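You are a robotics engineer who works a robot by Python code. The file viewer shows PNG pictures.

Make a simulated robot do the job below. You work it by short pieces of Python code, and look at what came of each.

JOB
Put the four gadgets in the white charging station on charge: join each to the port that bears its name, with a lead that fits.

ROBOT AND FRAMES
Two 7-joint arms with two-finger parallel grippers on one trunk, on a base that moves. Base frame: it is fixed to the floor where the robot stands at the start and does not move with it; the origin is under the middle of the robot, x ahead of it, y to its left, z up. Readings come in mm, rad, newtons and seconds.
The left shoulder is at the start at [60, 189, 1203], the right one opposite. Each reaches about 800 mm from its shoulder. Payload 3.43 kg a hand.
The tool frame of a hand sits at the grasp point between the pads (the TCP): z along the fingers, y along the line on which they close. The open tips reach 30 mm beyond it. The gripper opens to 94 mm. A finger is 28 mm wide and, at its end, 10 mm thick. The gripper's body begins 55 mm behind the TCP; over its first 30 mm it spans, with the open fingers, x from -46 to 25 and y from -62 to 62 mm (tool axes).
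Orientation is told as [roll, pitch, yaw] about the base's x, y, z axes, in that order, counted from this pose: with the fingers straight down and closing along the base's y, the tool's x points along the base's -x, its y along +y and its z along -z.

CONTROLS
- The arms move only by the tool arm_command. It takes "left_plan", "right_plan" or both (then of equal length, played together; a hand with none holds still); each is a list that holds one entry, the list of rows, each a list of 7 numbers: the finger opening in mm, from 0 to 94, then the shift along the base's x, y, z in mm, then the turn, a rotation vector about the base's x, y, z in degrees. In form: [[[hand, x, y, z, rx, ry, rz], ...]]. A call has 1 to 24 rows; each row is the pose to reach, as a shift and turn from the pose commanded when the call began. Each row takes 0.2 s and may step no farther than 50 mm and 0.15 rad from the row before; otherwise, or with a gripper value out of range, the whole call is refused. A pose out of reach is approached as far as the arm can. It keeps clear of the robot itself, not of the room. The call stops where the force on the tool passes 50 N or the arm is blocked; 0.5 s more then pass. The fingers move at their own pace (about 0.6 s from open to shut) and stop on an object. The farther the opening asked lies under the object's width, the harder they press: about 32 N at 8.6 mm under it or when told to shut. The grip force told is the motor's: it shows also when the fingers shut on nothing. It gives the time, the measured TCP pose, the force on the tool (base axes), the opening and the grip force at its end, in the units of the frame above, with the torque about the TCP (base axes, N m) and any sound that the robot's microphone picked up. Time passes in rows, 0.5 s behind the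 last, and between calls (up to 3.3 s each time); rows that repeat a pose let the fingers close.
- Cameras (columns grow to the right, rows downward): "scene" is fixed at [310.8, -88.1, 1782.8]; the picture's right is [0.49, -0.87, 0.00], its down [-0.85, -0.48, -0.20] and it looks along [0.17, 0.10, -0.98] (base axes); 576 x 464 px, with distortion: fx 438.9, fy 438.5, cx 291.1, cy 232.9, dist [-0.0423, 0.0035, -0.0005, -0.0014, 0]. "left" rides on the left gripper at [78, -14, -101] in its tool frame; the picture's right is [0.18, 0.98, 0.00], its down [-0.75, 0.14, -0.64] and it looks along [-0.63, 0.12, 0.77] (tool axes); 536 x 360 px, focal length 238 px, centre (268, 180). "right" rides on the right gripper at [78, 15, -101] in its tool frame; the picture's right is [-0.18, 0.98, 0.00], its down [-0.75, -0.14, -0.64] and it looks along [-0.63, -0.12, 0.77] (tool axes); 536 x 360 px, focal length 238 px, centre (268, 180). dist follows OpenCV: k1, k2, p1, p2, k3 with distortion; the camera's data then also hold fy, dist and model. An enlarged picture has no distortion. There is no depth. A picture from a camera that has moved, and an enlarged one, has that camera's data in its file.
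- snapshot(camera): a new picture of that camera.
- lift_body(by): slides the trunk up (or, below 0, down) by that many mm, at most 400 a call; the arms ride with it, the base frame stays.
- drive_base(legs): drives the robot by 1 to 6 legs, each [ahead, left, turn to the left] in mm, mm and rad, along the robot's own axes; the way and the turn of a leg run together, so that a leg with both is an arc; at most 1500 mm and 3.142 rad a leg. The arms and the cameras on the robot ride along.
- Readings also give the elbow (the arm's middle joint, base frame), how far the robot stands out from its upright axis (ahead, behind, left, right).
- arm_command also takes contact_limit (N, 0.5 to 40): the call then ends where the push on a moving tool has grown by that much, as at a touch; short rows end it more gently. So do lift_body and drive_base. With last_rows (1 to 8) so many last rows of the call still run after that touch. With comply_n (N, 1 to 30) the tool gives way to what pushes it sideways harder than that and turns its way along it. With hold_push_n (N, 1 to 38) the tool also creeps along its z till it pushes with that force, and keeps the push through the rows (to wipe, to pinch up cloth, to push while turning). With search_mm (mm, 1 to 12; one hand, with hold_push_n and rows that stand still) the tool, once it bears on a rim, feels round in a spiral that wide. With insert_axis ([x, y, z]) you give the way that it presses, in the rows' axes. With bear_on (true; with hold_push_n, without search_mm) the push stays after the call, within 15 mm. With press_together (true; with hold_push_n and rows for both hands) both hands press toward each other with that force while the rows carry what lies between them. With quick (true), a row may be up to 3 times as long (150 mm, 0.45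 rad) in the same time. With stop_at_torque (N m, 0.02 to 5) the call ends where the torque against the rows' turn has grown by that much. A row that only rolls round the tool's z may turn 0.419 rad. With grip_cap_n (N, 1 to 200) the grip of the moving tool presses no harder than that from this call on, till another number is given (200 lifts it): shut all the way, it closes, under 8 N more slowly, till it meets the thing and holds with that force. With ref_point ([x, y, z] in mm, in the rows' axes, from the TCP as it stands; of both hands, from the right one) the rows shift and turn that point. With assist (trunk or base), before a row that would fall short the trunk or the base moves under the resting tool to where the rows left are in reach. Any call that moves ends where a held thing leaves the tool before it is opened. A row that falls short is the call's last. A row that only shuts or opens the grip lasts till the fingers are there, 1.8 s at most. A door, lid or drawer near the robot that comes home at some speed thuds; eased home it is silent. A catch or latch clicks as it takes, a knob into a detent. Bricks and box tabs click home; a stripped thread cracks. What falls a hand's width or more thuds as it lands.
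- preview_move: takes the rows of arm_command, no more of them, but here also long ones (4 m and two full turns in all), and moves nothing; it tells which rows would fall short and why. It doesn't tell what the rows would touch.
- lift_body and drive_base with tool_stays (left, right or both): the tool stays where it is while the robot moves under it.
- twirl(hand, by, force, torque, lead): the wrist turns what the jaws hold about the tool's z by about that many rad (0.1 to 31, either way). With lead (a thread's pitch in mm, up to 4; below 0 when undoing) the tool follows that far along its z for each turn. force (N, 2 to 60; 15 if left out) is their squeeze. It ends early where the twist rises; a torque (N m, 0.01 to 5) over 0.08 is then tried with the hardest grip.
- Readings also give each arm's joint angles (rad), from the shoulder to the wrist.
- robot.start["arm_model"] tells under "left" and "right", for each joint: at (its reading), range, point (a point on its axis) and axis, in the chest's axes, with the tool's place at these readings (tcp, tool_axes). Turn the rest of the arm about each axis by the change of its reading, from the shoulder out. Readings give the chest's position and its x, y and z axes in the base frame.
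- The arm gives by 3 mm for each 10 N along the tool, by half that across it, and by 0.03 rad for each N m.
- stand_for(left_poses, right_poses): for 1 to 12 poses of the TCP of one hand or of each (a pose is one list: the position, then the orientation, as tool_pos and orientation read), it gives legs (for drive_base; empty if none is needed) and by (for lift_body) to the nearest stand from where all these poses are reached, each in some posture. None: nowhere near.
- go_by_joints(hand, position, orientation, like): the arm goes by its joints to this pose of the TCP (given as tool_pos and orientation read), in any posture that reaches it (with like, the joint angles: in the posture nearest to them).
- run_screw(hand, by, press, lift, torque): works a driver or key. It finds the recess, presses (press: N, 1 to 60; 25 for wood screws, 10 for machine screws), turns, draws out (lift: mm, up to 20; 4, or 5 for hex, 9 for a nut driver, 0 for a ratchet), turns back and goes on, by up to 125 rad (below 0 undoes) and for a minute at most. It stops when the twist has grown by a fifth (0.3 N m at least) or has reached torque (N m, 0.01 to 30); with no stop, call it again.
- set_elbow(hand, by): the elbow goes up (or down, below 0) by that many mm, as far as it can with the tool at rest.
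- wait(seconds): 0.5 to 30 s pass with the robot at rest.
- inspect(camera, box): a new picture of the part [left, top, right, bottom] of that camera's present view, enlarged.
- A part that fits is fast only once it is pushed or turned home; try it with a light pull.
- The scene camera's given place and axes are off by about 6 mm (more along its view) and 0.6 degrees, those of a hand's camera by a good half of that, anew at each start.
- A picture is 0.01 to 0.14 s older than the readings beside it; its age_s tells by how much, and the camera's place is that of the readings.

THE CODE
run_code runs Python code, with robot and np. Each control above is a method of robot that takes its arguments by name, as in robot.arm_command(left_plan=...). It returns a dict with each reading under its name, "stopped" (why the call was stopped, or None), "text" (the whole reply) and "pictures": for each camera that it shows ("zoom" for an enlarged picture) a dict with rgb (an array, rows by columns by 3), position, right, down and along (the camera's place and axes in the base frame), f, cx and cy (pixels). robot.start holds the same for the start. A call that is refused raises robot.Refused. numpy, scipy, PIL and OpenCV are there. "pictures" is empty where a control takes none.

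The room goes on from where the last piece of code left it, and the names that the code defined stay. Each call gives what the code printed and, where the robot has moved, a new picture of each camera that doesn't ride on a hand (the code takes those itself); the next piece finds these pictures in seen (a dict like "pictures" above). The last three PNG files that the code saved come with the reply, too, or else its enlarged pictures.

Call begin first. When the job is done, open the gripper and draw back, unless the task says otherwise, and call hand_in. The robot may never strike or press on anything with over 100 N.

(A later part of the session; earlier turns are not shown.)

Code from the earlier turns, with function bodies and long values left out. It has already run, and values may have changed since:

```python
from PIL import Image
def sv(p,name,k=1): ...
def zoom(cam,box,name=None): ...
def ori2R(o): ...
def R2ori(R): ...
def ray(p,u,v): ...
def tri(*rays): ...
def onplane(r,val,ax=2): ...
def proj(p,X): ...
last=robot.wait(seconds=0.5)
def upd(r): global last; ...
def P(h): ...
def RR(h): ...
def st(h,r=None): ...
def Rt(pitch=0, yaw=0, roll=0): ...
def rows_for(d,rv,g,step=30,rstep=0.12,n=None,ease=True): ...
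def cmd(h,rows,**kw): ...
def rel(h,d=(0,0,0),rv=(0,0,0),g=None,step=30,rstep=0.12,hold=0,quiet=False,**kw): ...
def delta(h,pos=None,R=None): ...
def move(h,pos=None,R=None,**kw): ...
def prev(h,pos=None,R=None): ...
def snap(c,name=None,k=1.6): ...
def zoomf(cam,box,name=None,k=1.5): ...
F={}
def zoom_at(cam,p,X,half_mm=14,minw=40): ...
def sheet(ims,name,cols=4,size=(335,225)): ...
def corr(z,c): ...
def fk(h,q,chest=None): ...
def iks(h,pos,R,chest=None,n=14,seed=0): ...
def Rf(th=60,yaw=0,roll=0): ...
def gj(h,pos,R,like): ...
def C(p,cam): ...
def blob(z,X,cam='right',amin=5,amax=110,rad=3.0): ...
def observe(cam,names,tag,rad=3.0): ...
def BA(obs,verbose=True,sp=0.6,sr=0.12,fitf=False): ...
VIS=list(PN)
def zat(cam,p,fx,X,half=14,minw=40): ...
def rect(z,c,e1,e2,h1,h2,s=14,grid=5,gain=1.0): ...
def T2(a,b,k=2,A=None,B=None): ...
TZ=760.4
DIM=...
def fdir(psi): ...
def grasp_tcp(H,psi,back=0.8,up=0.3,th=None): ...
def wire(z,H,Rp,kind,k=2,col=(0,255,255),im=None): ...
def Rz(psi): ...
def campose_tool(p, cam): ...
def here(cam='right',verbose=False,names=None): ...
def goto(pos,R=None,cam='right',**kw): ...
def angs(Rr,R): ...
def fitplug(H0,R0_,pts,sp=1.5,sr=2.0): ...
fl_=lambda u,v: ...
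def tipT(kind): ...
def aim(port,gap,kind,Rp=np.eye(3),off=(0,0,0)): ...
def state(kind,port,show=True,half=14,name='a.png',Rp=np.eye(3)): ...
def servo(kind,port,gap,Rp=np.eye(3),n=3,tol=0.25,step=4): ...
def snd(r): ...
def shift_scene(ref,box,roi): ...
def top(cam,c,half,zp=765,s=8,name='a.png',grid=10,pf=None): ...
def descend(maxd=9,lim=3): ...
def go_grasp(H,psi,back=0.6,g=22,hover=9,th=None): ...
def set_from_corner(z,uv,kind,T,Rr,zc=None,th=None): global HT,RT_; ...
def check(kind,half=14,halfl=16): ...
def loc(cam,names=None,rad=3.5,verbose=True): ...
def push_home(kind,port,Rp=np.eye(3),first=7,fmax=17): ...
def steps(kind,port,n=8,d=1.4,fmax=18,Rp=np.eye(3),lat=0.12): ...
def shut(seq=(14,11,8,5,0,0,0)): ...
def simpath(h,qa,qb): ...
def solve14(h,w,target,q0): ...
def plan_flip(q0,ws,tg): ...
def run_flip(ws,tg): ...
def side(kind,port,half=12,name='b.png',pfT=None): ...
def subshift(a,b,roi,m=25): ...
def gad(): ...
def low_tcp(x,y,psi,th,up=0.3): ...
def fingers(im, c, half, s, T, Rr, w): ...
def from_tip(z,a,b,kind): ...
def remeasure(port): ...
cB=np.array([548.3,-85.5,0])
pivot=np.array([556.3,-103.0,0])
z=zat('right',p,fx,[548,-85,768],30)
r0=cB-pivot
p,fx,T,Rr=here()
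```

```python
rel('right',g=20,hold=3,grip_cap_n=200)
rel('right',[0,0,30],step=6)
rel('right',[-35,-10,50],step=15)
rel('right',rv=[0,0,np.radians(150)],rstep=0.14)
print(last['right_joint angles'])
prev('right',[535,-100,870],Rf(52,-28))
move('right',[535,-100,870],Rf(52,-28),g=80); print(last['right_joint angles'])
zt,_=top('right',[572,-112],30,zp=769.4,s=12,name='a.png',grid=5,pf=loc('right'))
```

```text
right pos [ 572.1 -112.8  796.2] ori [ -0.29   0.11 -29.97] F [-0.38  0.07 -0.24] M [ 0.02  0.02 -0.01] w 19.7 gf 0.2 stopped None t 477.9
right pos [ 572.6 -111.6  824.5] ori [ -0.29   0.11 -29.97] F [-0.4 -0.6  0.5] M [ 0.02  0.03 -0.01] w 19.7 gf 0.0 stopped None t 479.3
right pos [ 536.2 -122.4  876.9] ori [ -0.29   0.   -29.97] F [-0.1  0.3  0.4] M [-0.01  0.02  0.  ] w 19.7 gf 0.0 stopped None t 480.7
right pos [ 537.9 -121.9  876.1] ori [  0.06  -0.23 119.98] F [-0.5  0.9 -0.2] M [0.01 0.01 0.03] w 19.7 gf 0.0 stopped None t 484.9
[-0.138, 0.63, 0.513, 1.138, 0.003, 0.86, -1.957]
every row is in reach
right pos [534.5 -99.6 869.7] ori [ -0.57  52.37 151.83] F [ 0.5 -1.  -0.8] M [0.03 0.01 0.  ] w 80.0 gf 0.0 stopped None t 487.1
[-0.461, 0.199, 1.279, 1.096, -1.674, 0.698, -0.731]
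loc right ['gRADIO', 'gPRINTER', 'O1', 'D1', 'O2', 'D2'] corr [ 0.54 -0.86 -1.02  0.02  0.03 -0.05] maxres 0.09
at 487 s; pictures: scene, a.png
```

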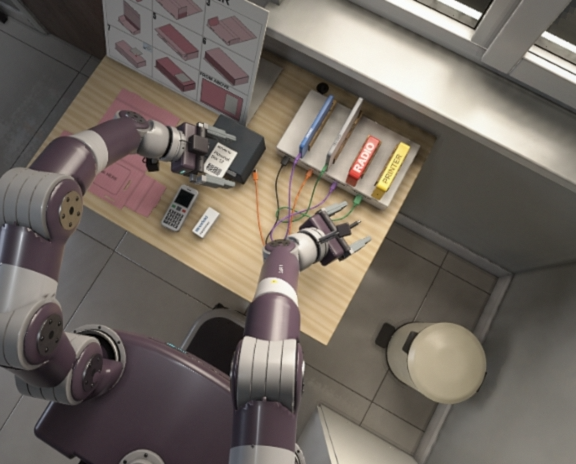

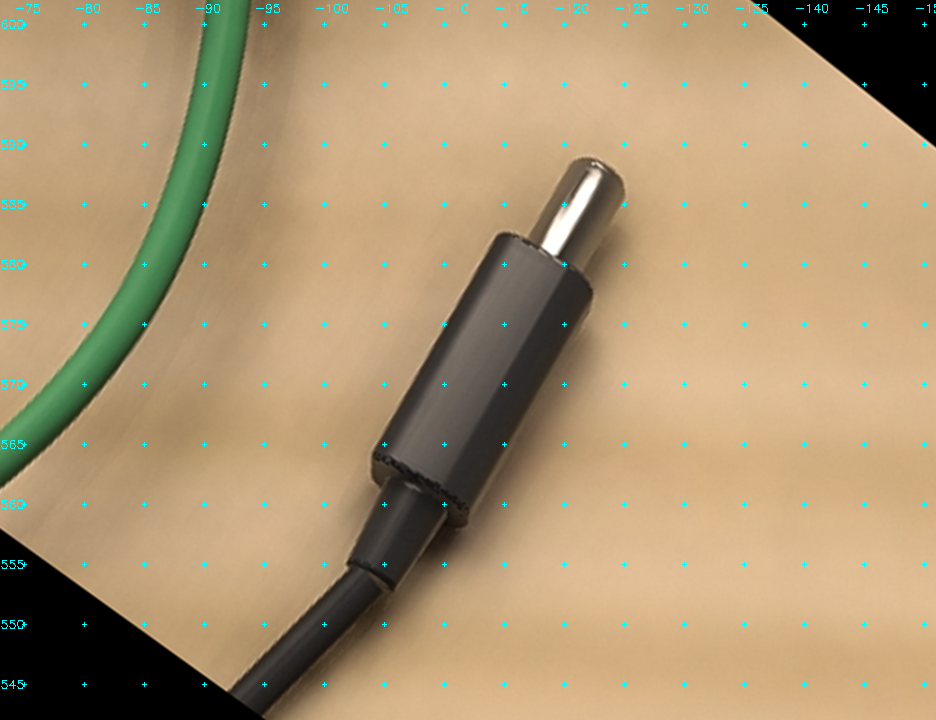

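```python
TH=60
H=np.array([580.8,-118.2,TZ+4.5]); psi=-28.5
q=go_grasp(H,psi,back=0.8,g=17,hover=11)
p,fx,T,Rr=here(); d=q-T; rel('right',[d[0],d[1],-6],step=1.5)
descend(8)
p,fx,T,Rr=here(verbose=True); print(T-q,angs(Rr,Rf(TH,psi)),last['right_joint angles'])
z=zat('right',p,fx,H-fdir(psi)*6,20); Image.fromarray(wire(z,H,Rz(psi),'B')).save('a.png')
```

```text
right pos [ 550.2 -102.6  812.9] ori [ -0.17  59.87 151.2 ] F [-0.1  0.3 -0.3] M [-0.01  0.01  0.02] w 16.9 gf 0.1 stopped None t 488.1
hover err [ 0.05  0.37 11.25] [ 0.2   0.06 -0.11] [-0.48, 0.529, 1.333, 0.813, -1.852, 0.843, -0.52]
right pos [ 550.6 -100.6  793.4] ori [  0.63  60.28 151.89] F [-0.1  0.4 -0.2] M [ 0.02  0.01 -0.01] w 16.9 gf 0.0 stopped None t 490.4
right pos [551.2 -99.4 787.4] ori [  0.63  60.28 151.89] F [0.  0.6 0.1] M [-0.04 -0.03 -0.04] w 16.9 gf 0.0 stopped stopped in row 15 (right hand): the force on the tool changed by as much as was asked; the commanded pose now lies on the row's line, as far along as the tool got t 493.8
loc right ['gRADIO', 'O2', 'D2'] corr [ 0.24 -1.24  0.83  0.06 -0.05  0.04] maxres 0.1
[ 0.84  0.61 -0.27] [-0.29 -0.12 -0.14] [-0.482, 0.583, 1.323, 0.78, -1.861, 0.855, -0.511]
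at 494 s; pictures: scene, a.png
```

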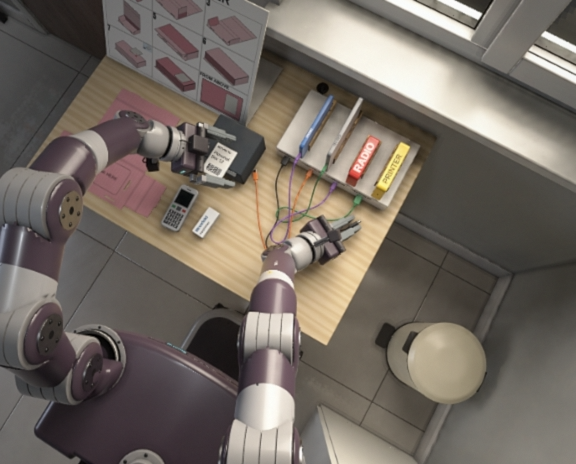

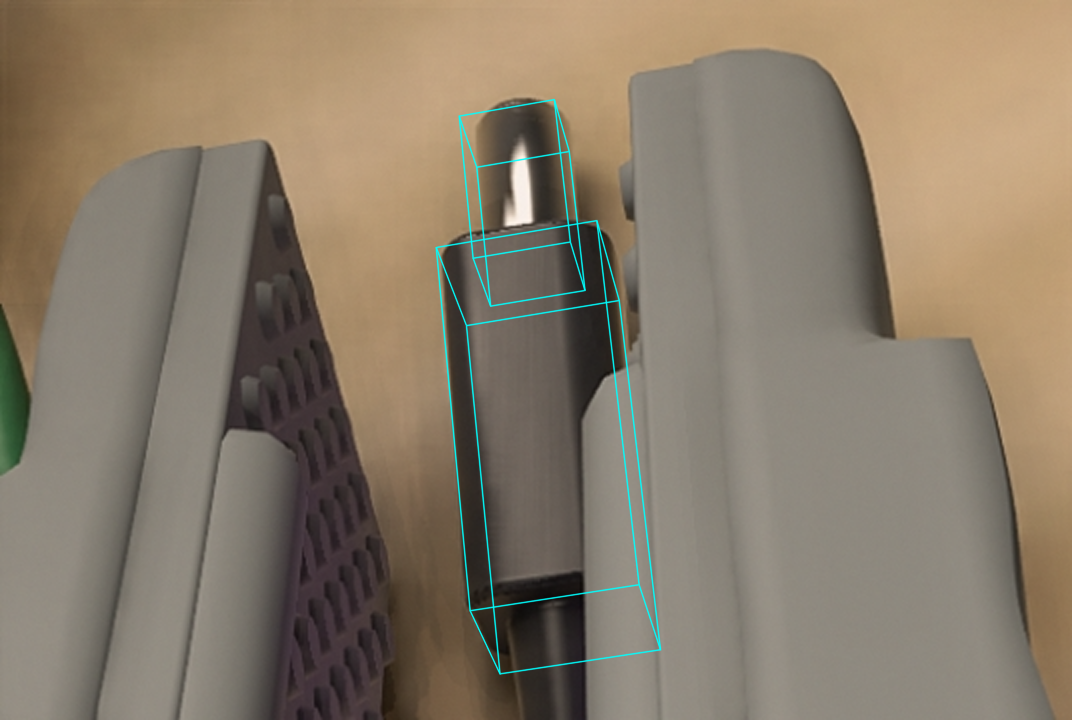

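```python
DIM['B'].update(L=21,W=9.4,T=9.4)
rel('right',Rz(psi)@np.array([-0.5,-1.1,0.2]),hold=1)
r=cmd('right',[[g,0,0,0,0,0,0] for g in (13,10,7,4,0,0,0)],grip_cap_n=200); st('right')
p,fx,T,Rr=here(verbose=True); print(T-q)
HT=Rr.T@(H+[0,0,0.2]-T); HT[1]=0.1; RT_=Rr.T@Rz(psi); print(HT)
rel('right',[-3,0,30],step=5)
qq,Rw=aim('gRADIO',25,'B'); print(qq)
move('right',qq,Rw,step=6,rstep=0.06,hold=1); print(last['right_joint angles'])
z,zl,T,Rr=check('B',10,12)
```

```text
right pos [ 550.7 -101.4  787.5] ori [  0.52  60.28 151.83] F [ 0.4 -0.5  0.1] M [0.01 0.   0.01] w 16.9 gf 0.0 stopped None t 494.5
right pos [ 550.8 -100.9  787.9] ori [  0.92  60.28 152.23] F [ 0.11 -0.1  -0.01] M [ 0.02  0.03 -0.01] w 8.5 gf 17.2 stopped None t 501.1
loc right ['gRADIO', 'O2', 'D2'] corr [ 1.06 -1.54  0.45  0.16 -0.03  0.  ] maxres 0.12
[-0.51 -0.42  0.42]
[-3.1   0.1  41.03]
right pos [ 548.1 -101.   817.9] ori [  0.92  60.28 152.23] F [-0.2 -0.7  0.2] M [ 0.03 -0.02 -0.02] w 8.5 gf 17.1 stopped None t 502.9
[571.73 -60.03 856.83]
right pos [570.1 -61.2 855.8] ori [   0.8    59.82 -179.51] F [ 0.   0.3 -1.2] M [-0.02 -0.01 -0.01] w 8.5 gf 17.8 stopped None t 505.5
[-0.37, 0.187, 1.518, 0.871, -2.484, 0.546, -0.394]
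loc right ['gRADIO', 'gPRINTER', 'O1', 'D1', 'O2', 'D2'] corr [ 0.5  -0.14 -0.7  -0.01  0.1   0.05] maxres 0.17
loc left ['gPRINTER', 'O1'] corr [ 0.87 -0.79  1.43  0.01 -0.04  0.09] maxres 0.02
at 506 s; pictures: scene, a.png, b.png
```

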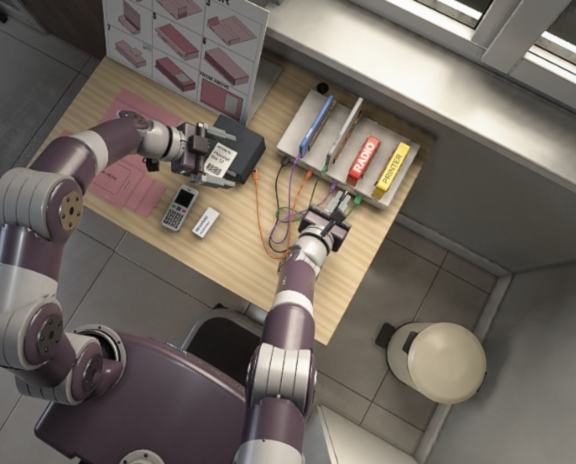

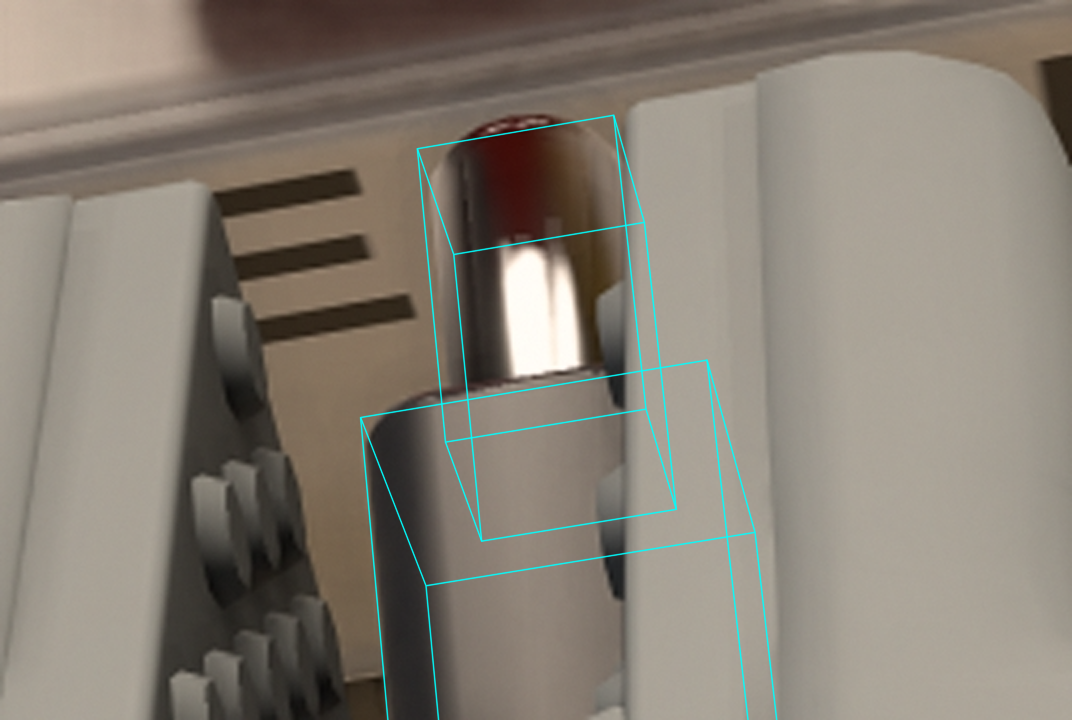

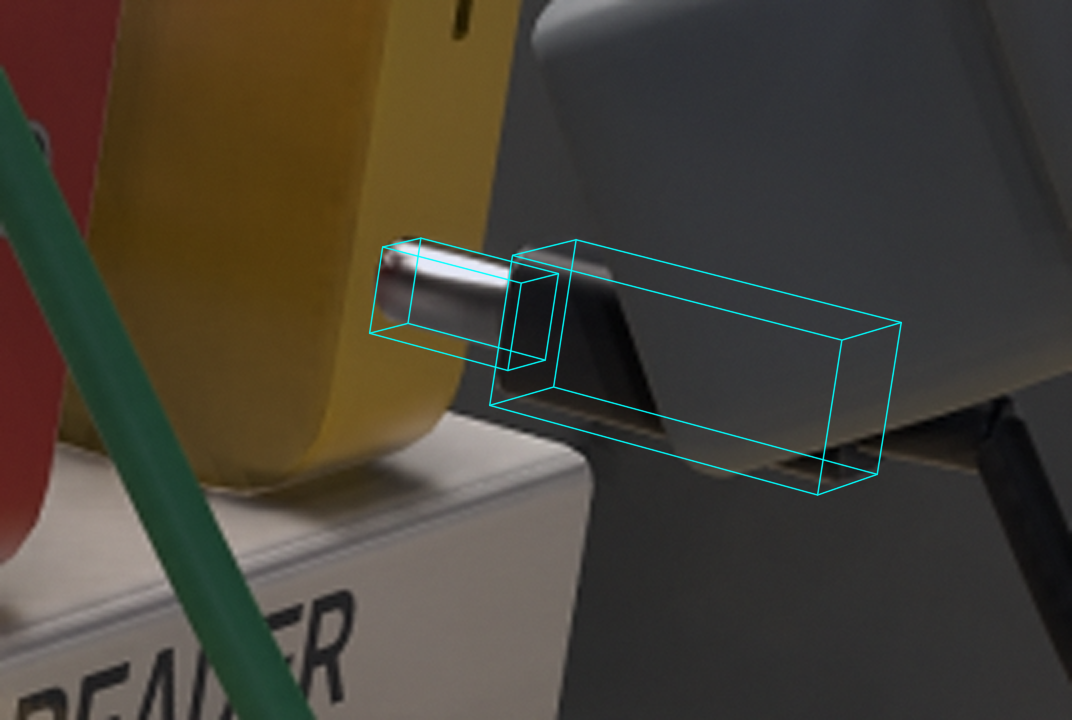

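```python
r=cmd('right',[[3.5,0,0,0,0,0,0]]); st('right')
r=cmd('right',[[0,0,0,0,0,0,0]]*3); st('right'); print(r['text'][-400:])
z,zl,T,Rr=check('B',10,12)
```

```text
right pos [570.  -61.1 855.7] ori [   0.63   59.76 -179.56] F [ 0.11 -0.02 -0.4 ] M [-0.01  0.    0.02] w 8.5 gf 17.5 stopped None t 505.9
right pos [570.  -61.1 855.7] ori [   0.63   59.76 -179.56] F [-0.06  0.04 -0.12] M [ 0.   -0.01  0.04] w 8.5 gf 17.2 stopped None t 511.5
gles: [-0.37, 0.187, 1.52, 0.871, -2.484, 0.546, -0.394]
right_elbow: [230.0, -123.8, 1170.3]
right joints allow a turn about the tool's z of: [3.491, -2.793]
trunk travel left (down, up): [-642.0, 348.0]
robot x, y, heading: [-0.5, -1.3, -0.001]
stands out: [604.0, 230.0, 386.0, 273.0]
chest position: [1.7, 1.5, 1069.8]
chest axes: [[1.0, 0.0, -0.0018], [0.0, 1.0, -0.0007], [0.0018, 0.0007, 1.0]]
outlier O2 0.44
loc right ['gRADIO', 'gPRINTER', 'O1', 'D1', 'D2'] corr [ 0.74  0.21 -0.48  0.    0.07  0.05] maxres 0.04
loc left ['gPRINTER', 'O1'] corr [ 0.83 -0.81  1.36  0.01 -0.04  0.09] maxres 0.02
at 512 s; pictures: scene, a.png, b.png
```

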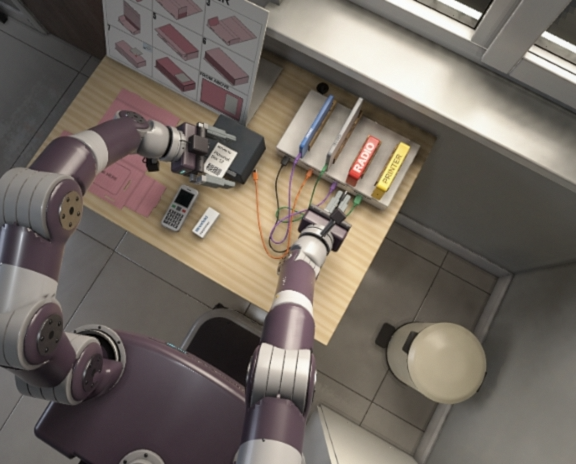

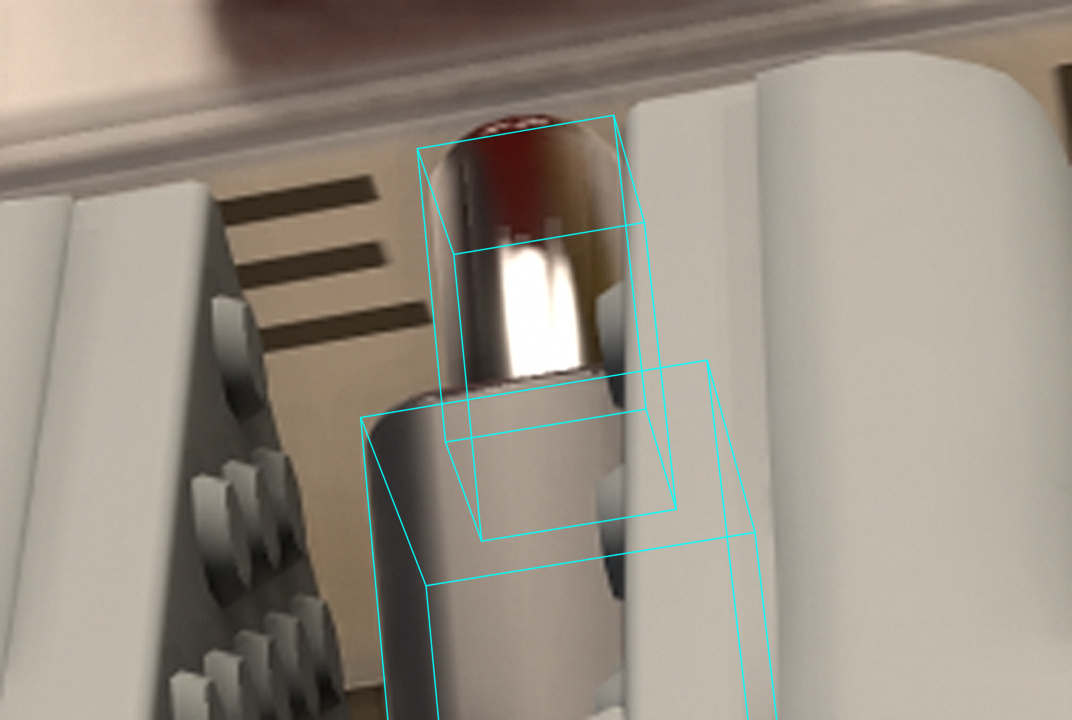

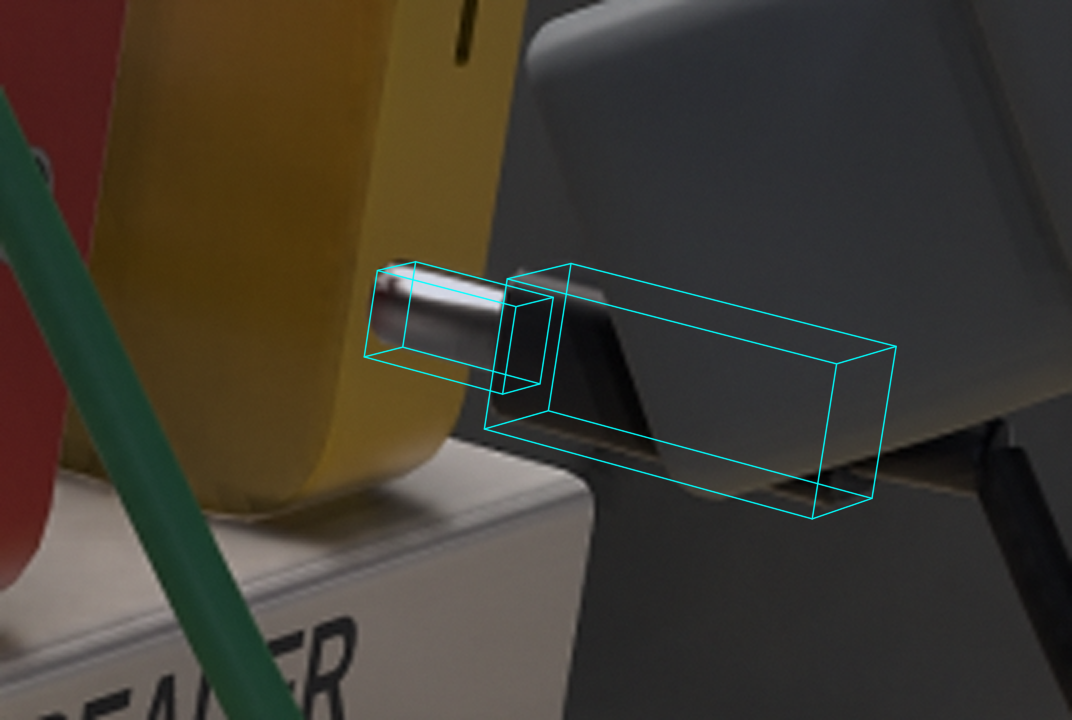

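```python
import inspect as _ins
print(VIS, HT, TH)
servo('B','gRADIO',10,n=1)
state('B','gRADIO',half=14)
print(last['right'] if 'right' in last else list(last.keys()))
```

```text
['gRADIO', 'gPRINTER', 'O1', 'D1', 'O2', 'D2'] [-3.1   0.1  41.03] 60
tip-port [-25.22  -1.92  -0.74] ang [ 0.11  0.31 -0.07]
loc right ['gRADIO', 'gPRINTER', 'O1', 'D1', 'D2'] corr [-0.19 -0.25  0.43  0.05  0.04 -0.  ] maxres 0.07
tip-port [-9.5   0.33  0.2 ] ang [ 0.08  0.39 -0.11]
['stopped', 'text', 'clock', 'left_tool_pos', 'left_orientation', 'left_wrist_force', 'left_moment', 'left_gripper_width', 'left_grasp_force', 'left_joint angles', 'left_elbow', 'right_tool_pos', 'right_orientation', 'right_wrist_force', 'right_moment', 'right_gripper_width', 'right_grasp_force', 'right_joint angles', 'right_elbow', "right joints allow a turn about the tool's z of", 'trunk travel left (down, up)', 'robot x, y, heading', 'stands out', 'chest position', 'chest axes', 'pictures']
at 513 s; pictures: scene, a.png
```

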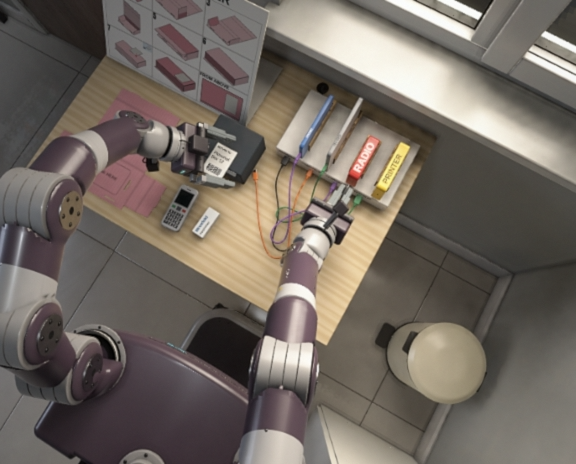

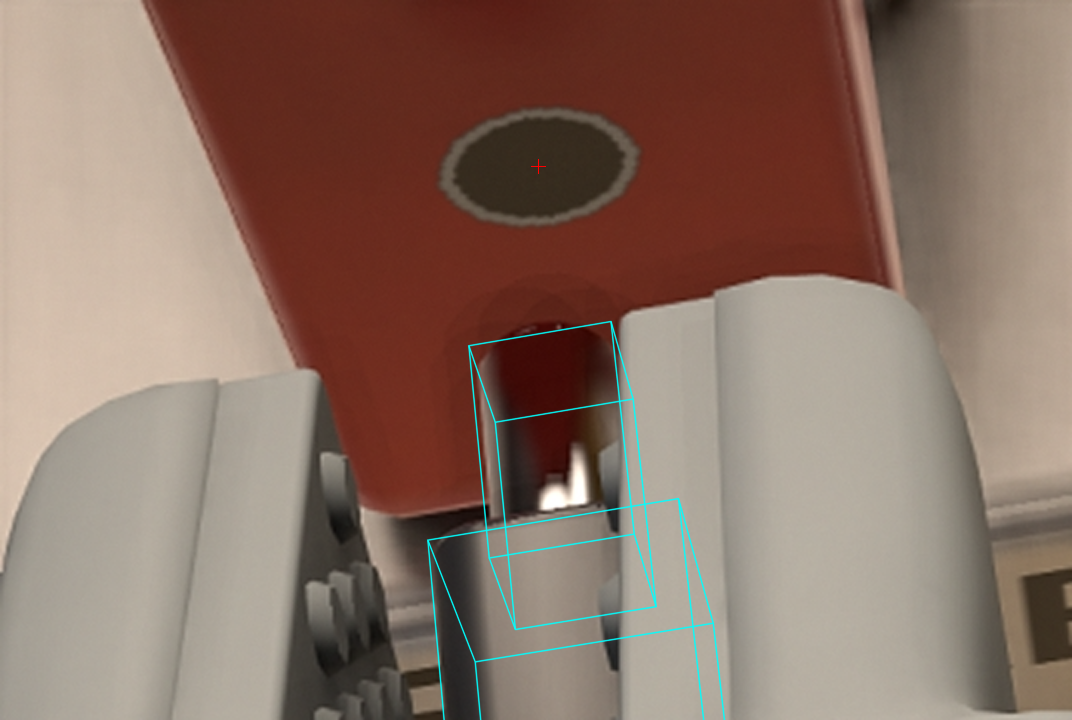

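```python
remeasure('gRADIO')
VIS[:]=['gPRINTER','O1','D1','D2']
servo('B','gRADIO',2.5,tol=0.25)
state('B','gRADIO',half=10)
print(last['right_wrist_force'],last['right_gripper_width'],last['right_grasp_force'])
```

```text
loc right ['gRADIO', 'gPRINTER', 'O1', 'D1', 'D2'] corr [-0.19 -0.25  0.43  0.05  0.05 -0.  ] maxres 0.07
right [ 0.    0.01 -0.  ]
loc left ['O1'] corr [ 0.47 -0.05  1.61 -0.04 -0.05  0.02] maxres 0.01
tip-port [-9.54  0.36  0.25] ang [ 0.06  0.38 -0.13]
tip-port [-3.34  0.42  0.23] ang [-0.    0.3  -0.16]
tip-port [-2.28 -0.08 -0.02] ang [ 0.06  0.37 -0.12]
loc right ['gPRINTER', 'O1', 'D1', 'D2'] corr [-0.66 -1.03  0.31 -0.05  0.1   0.08] maxres 0.12
tip-port [-2.28 -0.08 -0.01] ang [ 0.06  0.37 -0.12]
[0.6, 0.4, -0.2] 8.5 17.7
at 514 s; pictures: scene, a.png
```

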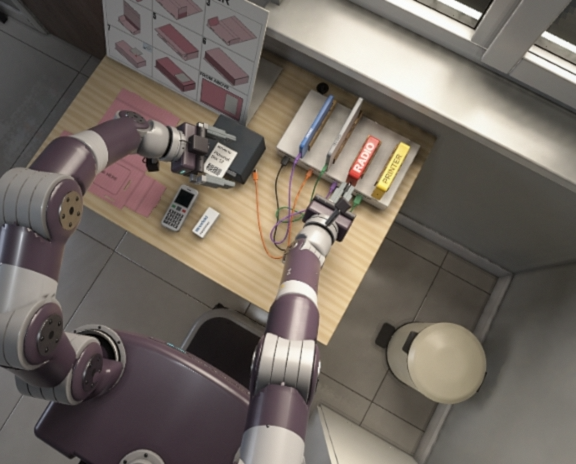

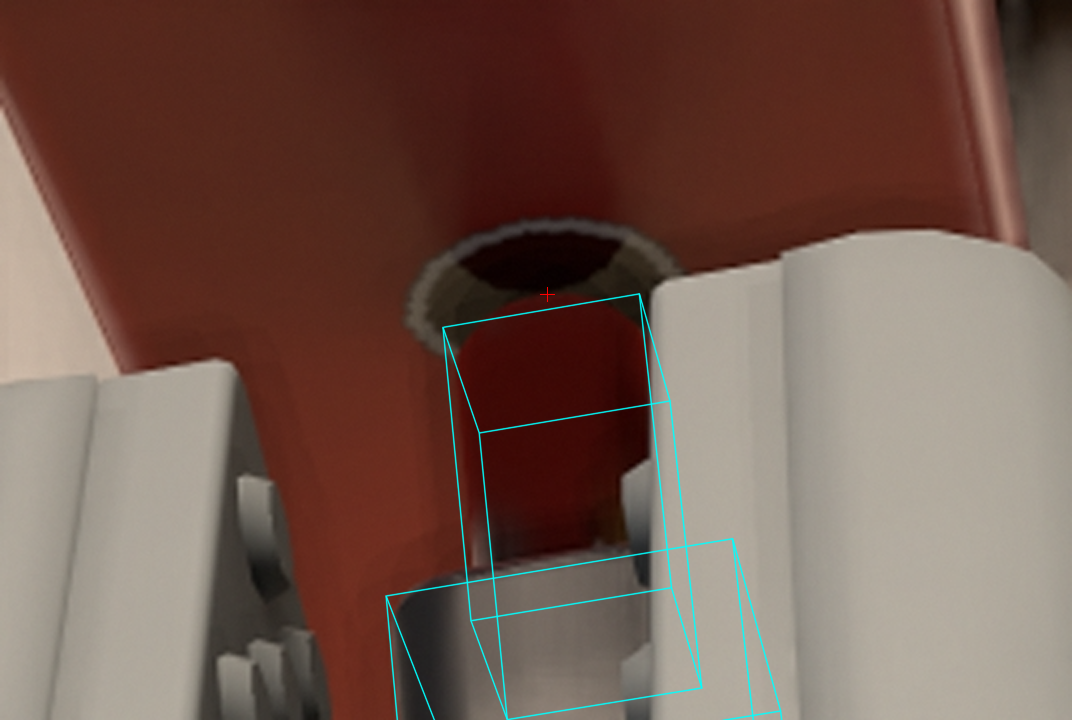

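```python
r=rel('right',[3.5,0,0],step=0.5,hold=2)
print(last['right_wrist_force'],last['right_moment'],last['right_gripper_width'],last['right_grasp_force'], last['stopped'])
state('B','gRADIO',half=12)
```

```text
right pos [596.4 -58.4 856.4] ori [   0.63   59.64 -179.56] F [-1.06  0.26 -0.5 ] M [0.01 0.03 0.  ] w 8.5 gf 17.5 stopped None t 515.9
[-0.4, -0.2, -0.2] [0.01, 0.03, 0.0] 8.5 17.5 None
loc right ['gPRINTER', 'O1', 'D1', 'D2'] corr [ 0.82 -1.55  0.75  0.02  0.04 -0.09] maxres 0.11
tip-port [ 0.54 -0.4  -0.14] ang [ 0.02  0.36 -0.12]
at 516 s; pictures: scene, a.png
```

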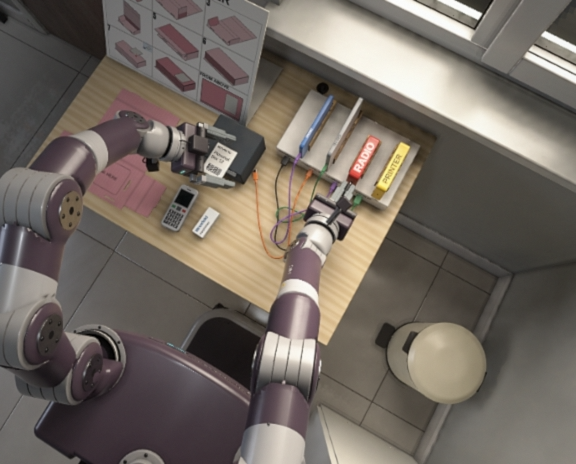

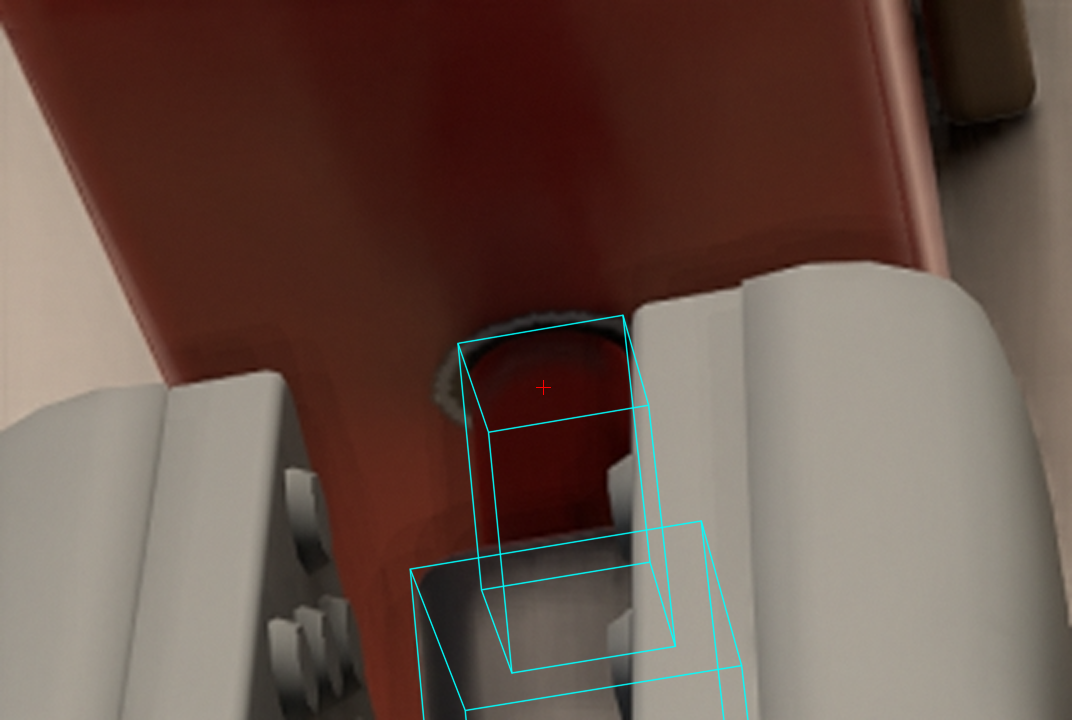

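```python
rel('right',[0,0.3,0.1],step=0.5,hold=1)
s_=steps('B','gRADIO',n=4)
print(s_)
state('B','gRADIO',half=12)
```

```text
right pos [596.4 -58.5 855.9] ori [   0.63   59.64 -179.56] F [-1.7 -0.3 -0.5] M [ 0.    0.06 -0.02] w 8.5 gf 17.7 stopped None t 516.4
F [-2.45  0.28 -0.22] tip-port [ 1.67  0.09 -0.13] ang [ 0.01  0.42 -0.12]
F [-4.25 -0.51  0.38] tip-port [ 2.95  0.08 -0.21] ang [ 0.01  0.55 -0.12]
F [-4.58 -0.55  0.28] tip-port [ 2.96  0.09 -0.22] ang [ 0.    0.55 -0.12]
F [-6.3   0.99  0.35] tip-port [ 4.16 -0.38 -0.33] ang [ 0.08  0.56 -0.01]
False
loc right ['gPRINTER', 'O1', 'D1', 'D2'] corr [-0.44 -2.02  0.53 -0.01  0.07  0.02] maxres 0.15
tip-port [ 4.16 -0.38 -0.34] ang [ 0.08  0.56 -0.01]
at 521 s; pictures: scene, a.png
```

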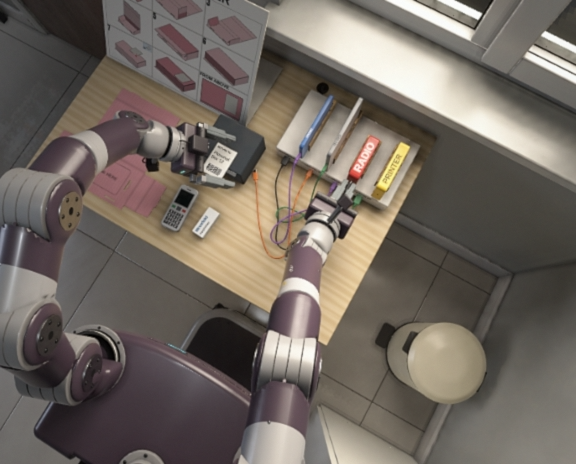

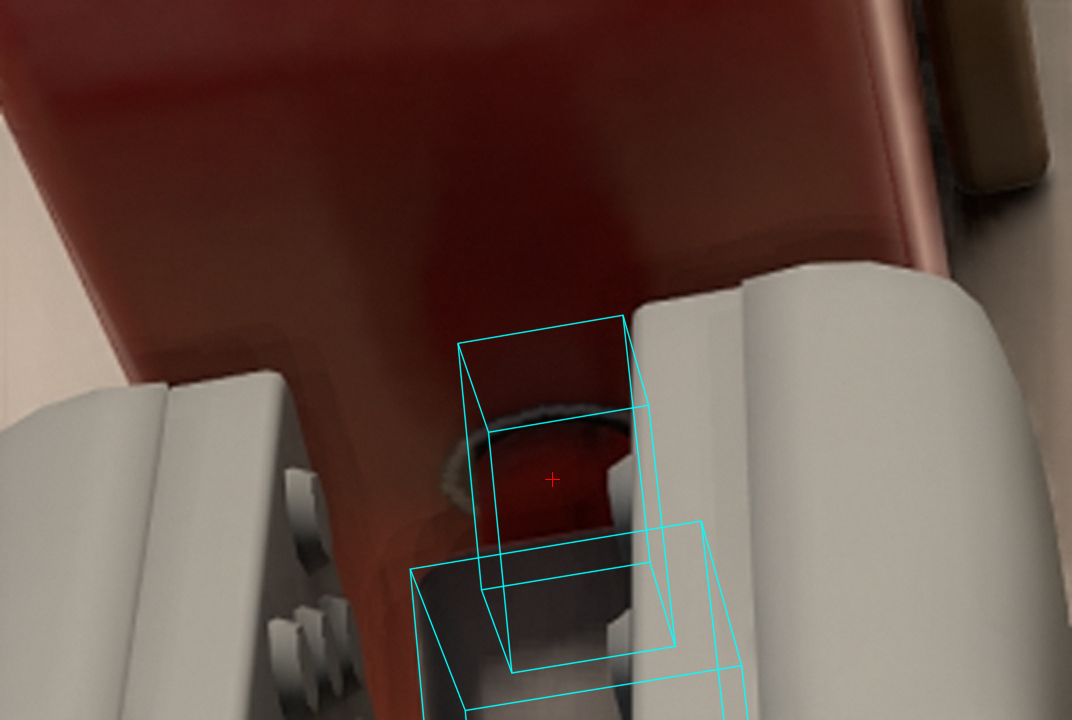

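```python
s_=steps('B','gRADIO',n=6)
print(s_)
state('B','gRADIO',half=12)
```

```text
F [-8.16  1.09  1.59] tip-port [ 4.8  -0.4  -0.32] ang [ 0.03  0.64 -0.03]
F [-9.95  0.04  1.34] tip-port [ 5.49 -0.2  -0.18] ang [-0.08  0.75 -0.1 ]
F [-8.51  0.6  -0.57] tip-port [ 7.75 -0.39 -0.28] ang [-0.11  0.84 -0.05]
['heard: snap']
F [-8.25  0.76  1.3 ] tip-port [ 8.8  -0.22 -0.39] ang [-0.08  0.67 -0.06]
F [-10.57   0.13   1.9 ] tip-port [ 9.75  0.01 -0.37] ang [ 0.02  0.72 -0.05]
True
outlier O1 0.24
loc right ['gPRINTER', 'D1', 'D2'] corr [ 0.11 -0.87  0.18 -0.02  0.04 -0.03] maxres 0.09
tip-port [ 9.75  0.01 -0.38] ang [ 0.02  0.72 -0.05]
at 526 s; pictures: scene, a.png
```

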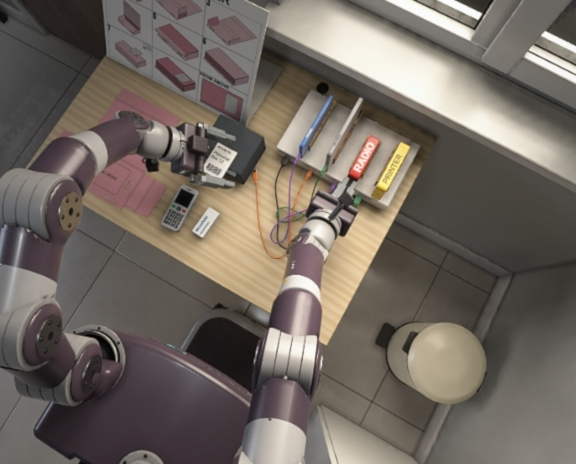

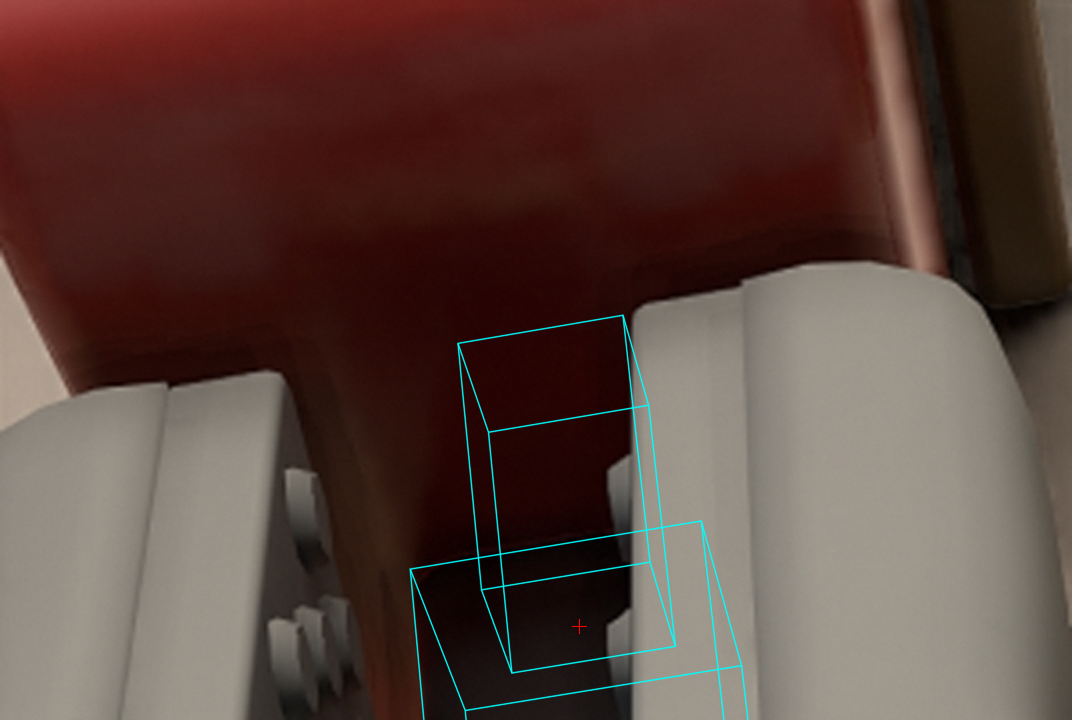

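```python
rel('right',[1.2,0,0],step=0.5,hold=2)
state('B','gRADIO',show=False)
rel('right',[-3.8,0,0],step=0.7,hold=2)
state('B','gRADIO',show=False)
side('B','gRADIO')
```

```text
right pos [606.8 -58.8 856. ] ori [   0.74   59.3  -179.45] F [-10.93   0.02   0.31] M [0.   0.21 0.  ] w 8.5 gf 17.1 stopped None t 527.4
tip-port [ 9.78  0.07 -0.52] ang [-0.13  0.86 -0.1 ]
right pos [606.6 -59.2 856.3] ori [   0.8    59.59 -179.34] F [-3.76  0.44 -0.73] M [-0.02  0.14  0.04] w 8.5 gf 17.2 stopped None t 529.1
tip-port [ 9.88 -0.32 -0.17] ang [-0.04  0.67 -0.04]
loc left ['O1'] corr [-0.62 -0.41 -0.09 -0.01  0.02 -0.04] maxres 0.01
at 529 s; pictures: scene, b.png
```

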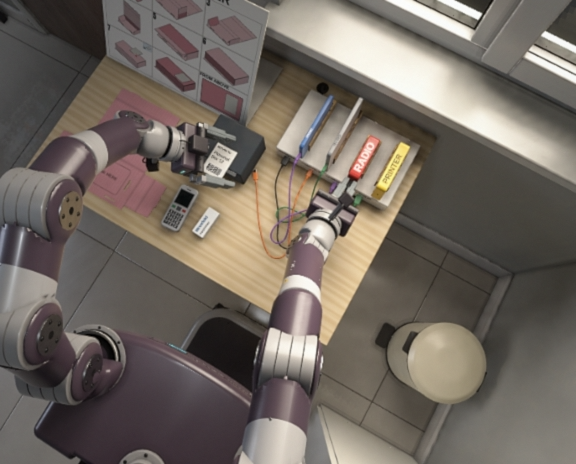

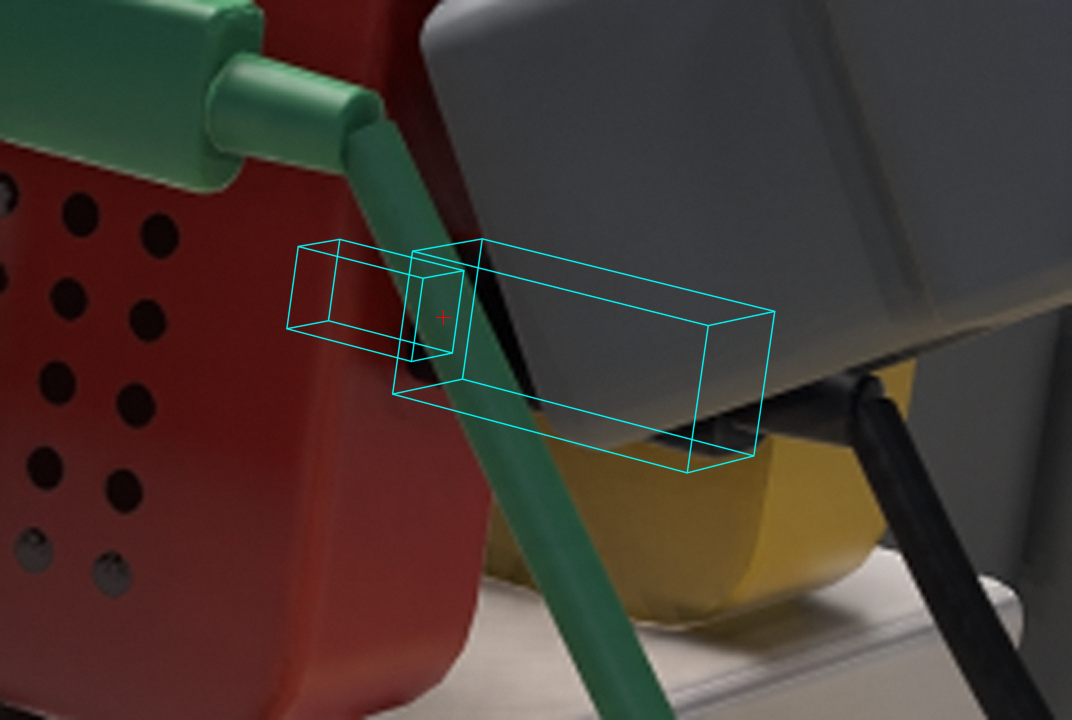

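```python
rel('right',[-0.8,0,0],step=0.7,hold=1)
rel('right',[0,0,0],g=22,hold=4)
rel('right',[-12,0,8],step=3,hold=1)
rel('right',[-22,0,22],step=6,hold=2)
z=zat('right',F['gRADIO'] if np.ndim(F['gRADIO'])==1 else F['gRADIO'],40) if False else None
s=snap('right'); sv(s,'a.png') if False else None
from PIL import Image
Image.fromarray(s['rgb']).resize((1072,720),Image.LANCZOS).save('a.png')
side('B','gRADIO')
```

```text
right pos [606.6 -58.9 856. ] ori [   0.86   59.59 -179.56] F [-2.6 -0.3 -0.8] M [0.02 0.08 0.  ] w 8.5 gf 17.3 stopped None t 529.8
right pos [606.8 -59.  856.2] ori [   0.4    59.99 -179.85] F [-0.31 -0.28 -0.16] M [-0.05  0.02  0.01] w 21.9 gf 0.0 stopped None t 531.2
right pos [594.6 -58.6 864.6] ori [   0.4    59.99 -179.85] F [-0.3  0.6  0. ] M [ 0.01 -0.01 -0.02] w 21.9 gf 0.0 stopped None t 532.5
right pos [572.2 -59.3 886.2] ori [   0.4    59.99 -179.85] F [-0.11 -0.19 -0.05] M [-0.01  0.03  0.02] w 21.9 gf 0.1 stopped None t 534.3
loc left ['gPRINTER', 'O1'] corr [-0.16 -1.39 -0.34  0.06  0.04  0.05] maxres 0.02
at 534 s; pictures: scene, a.png, b.png
```

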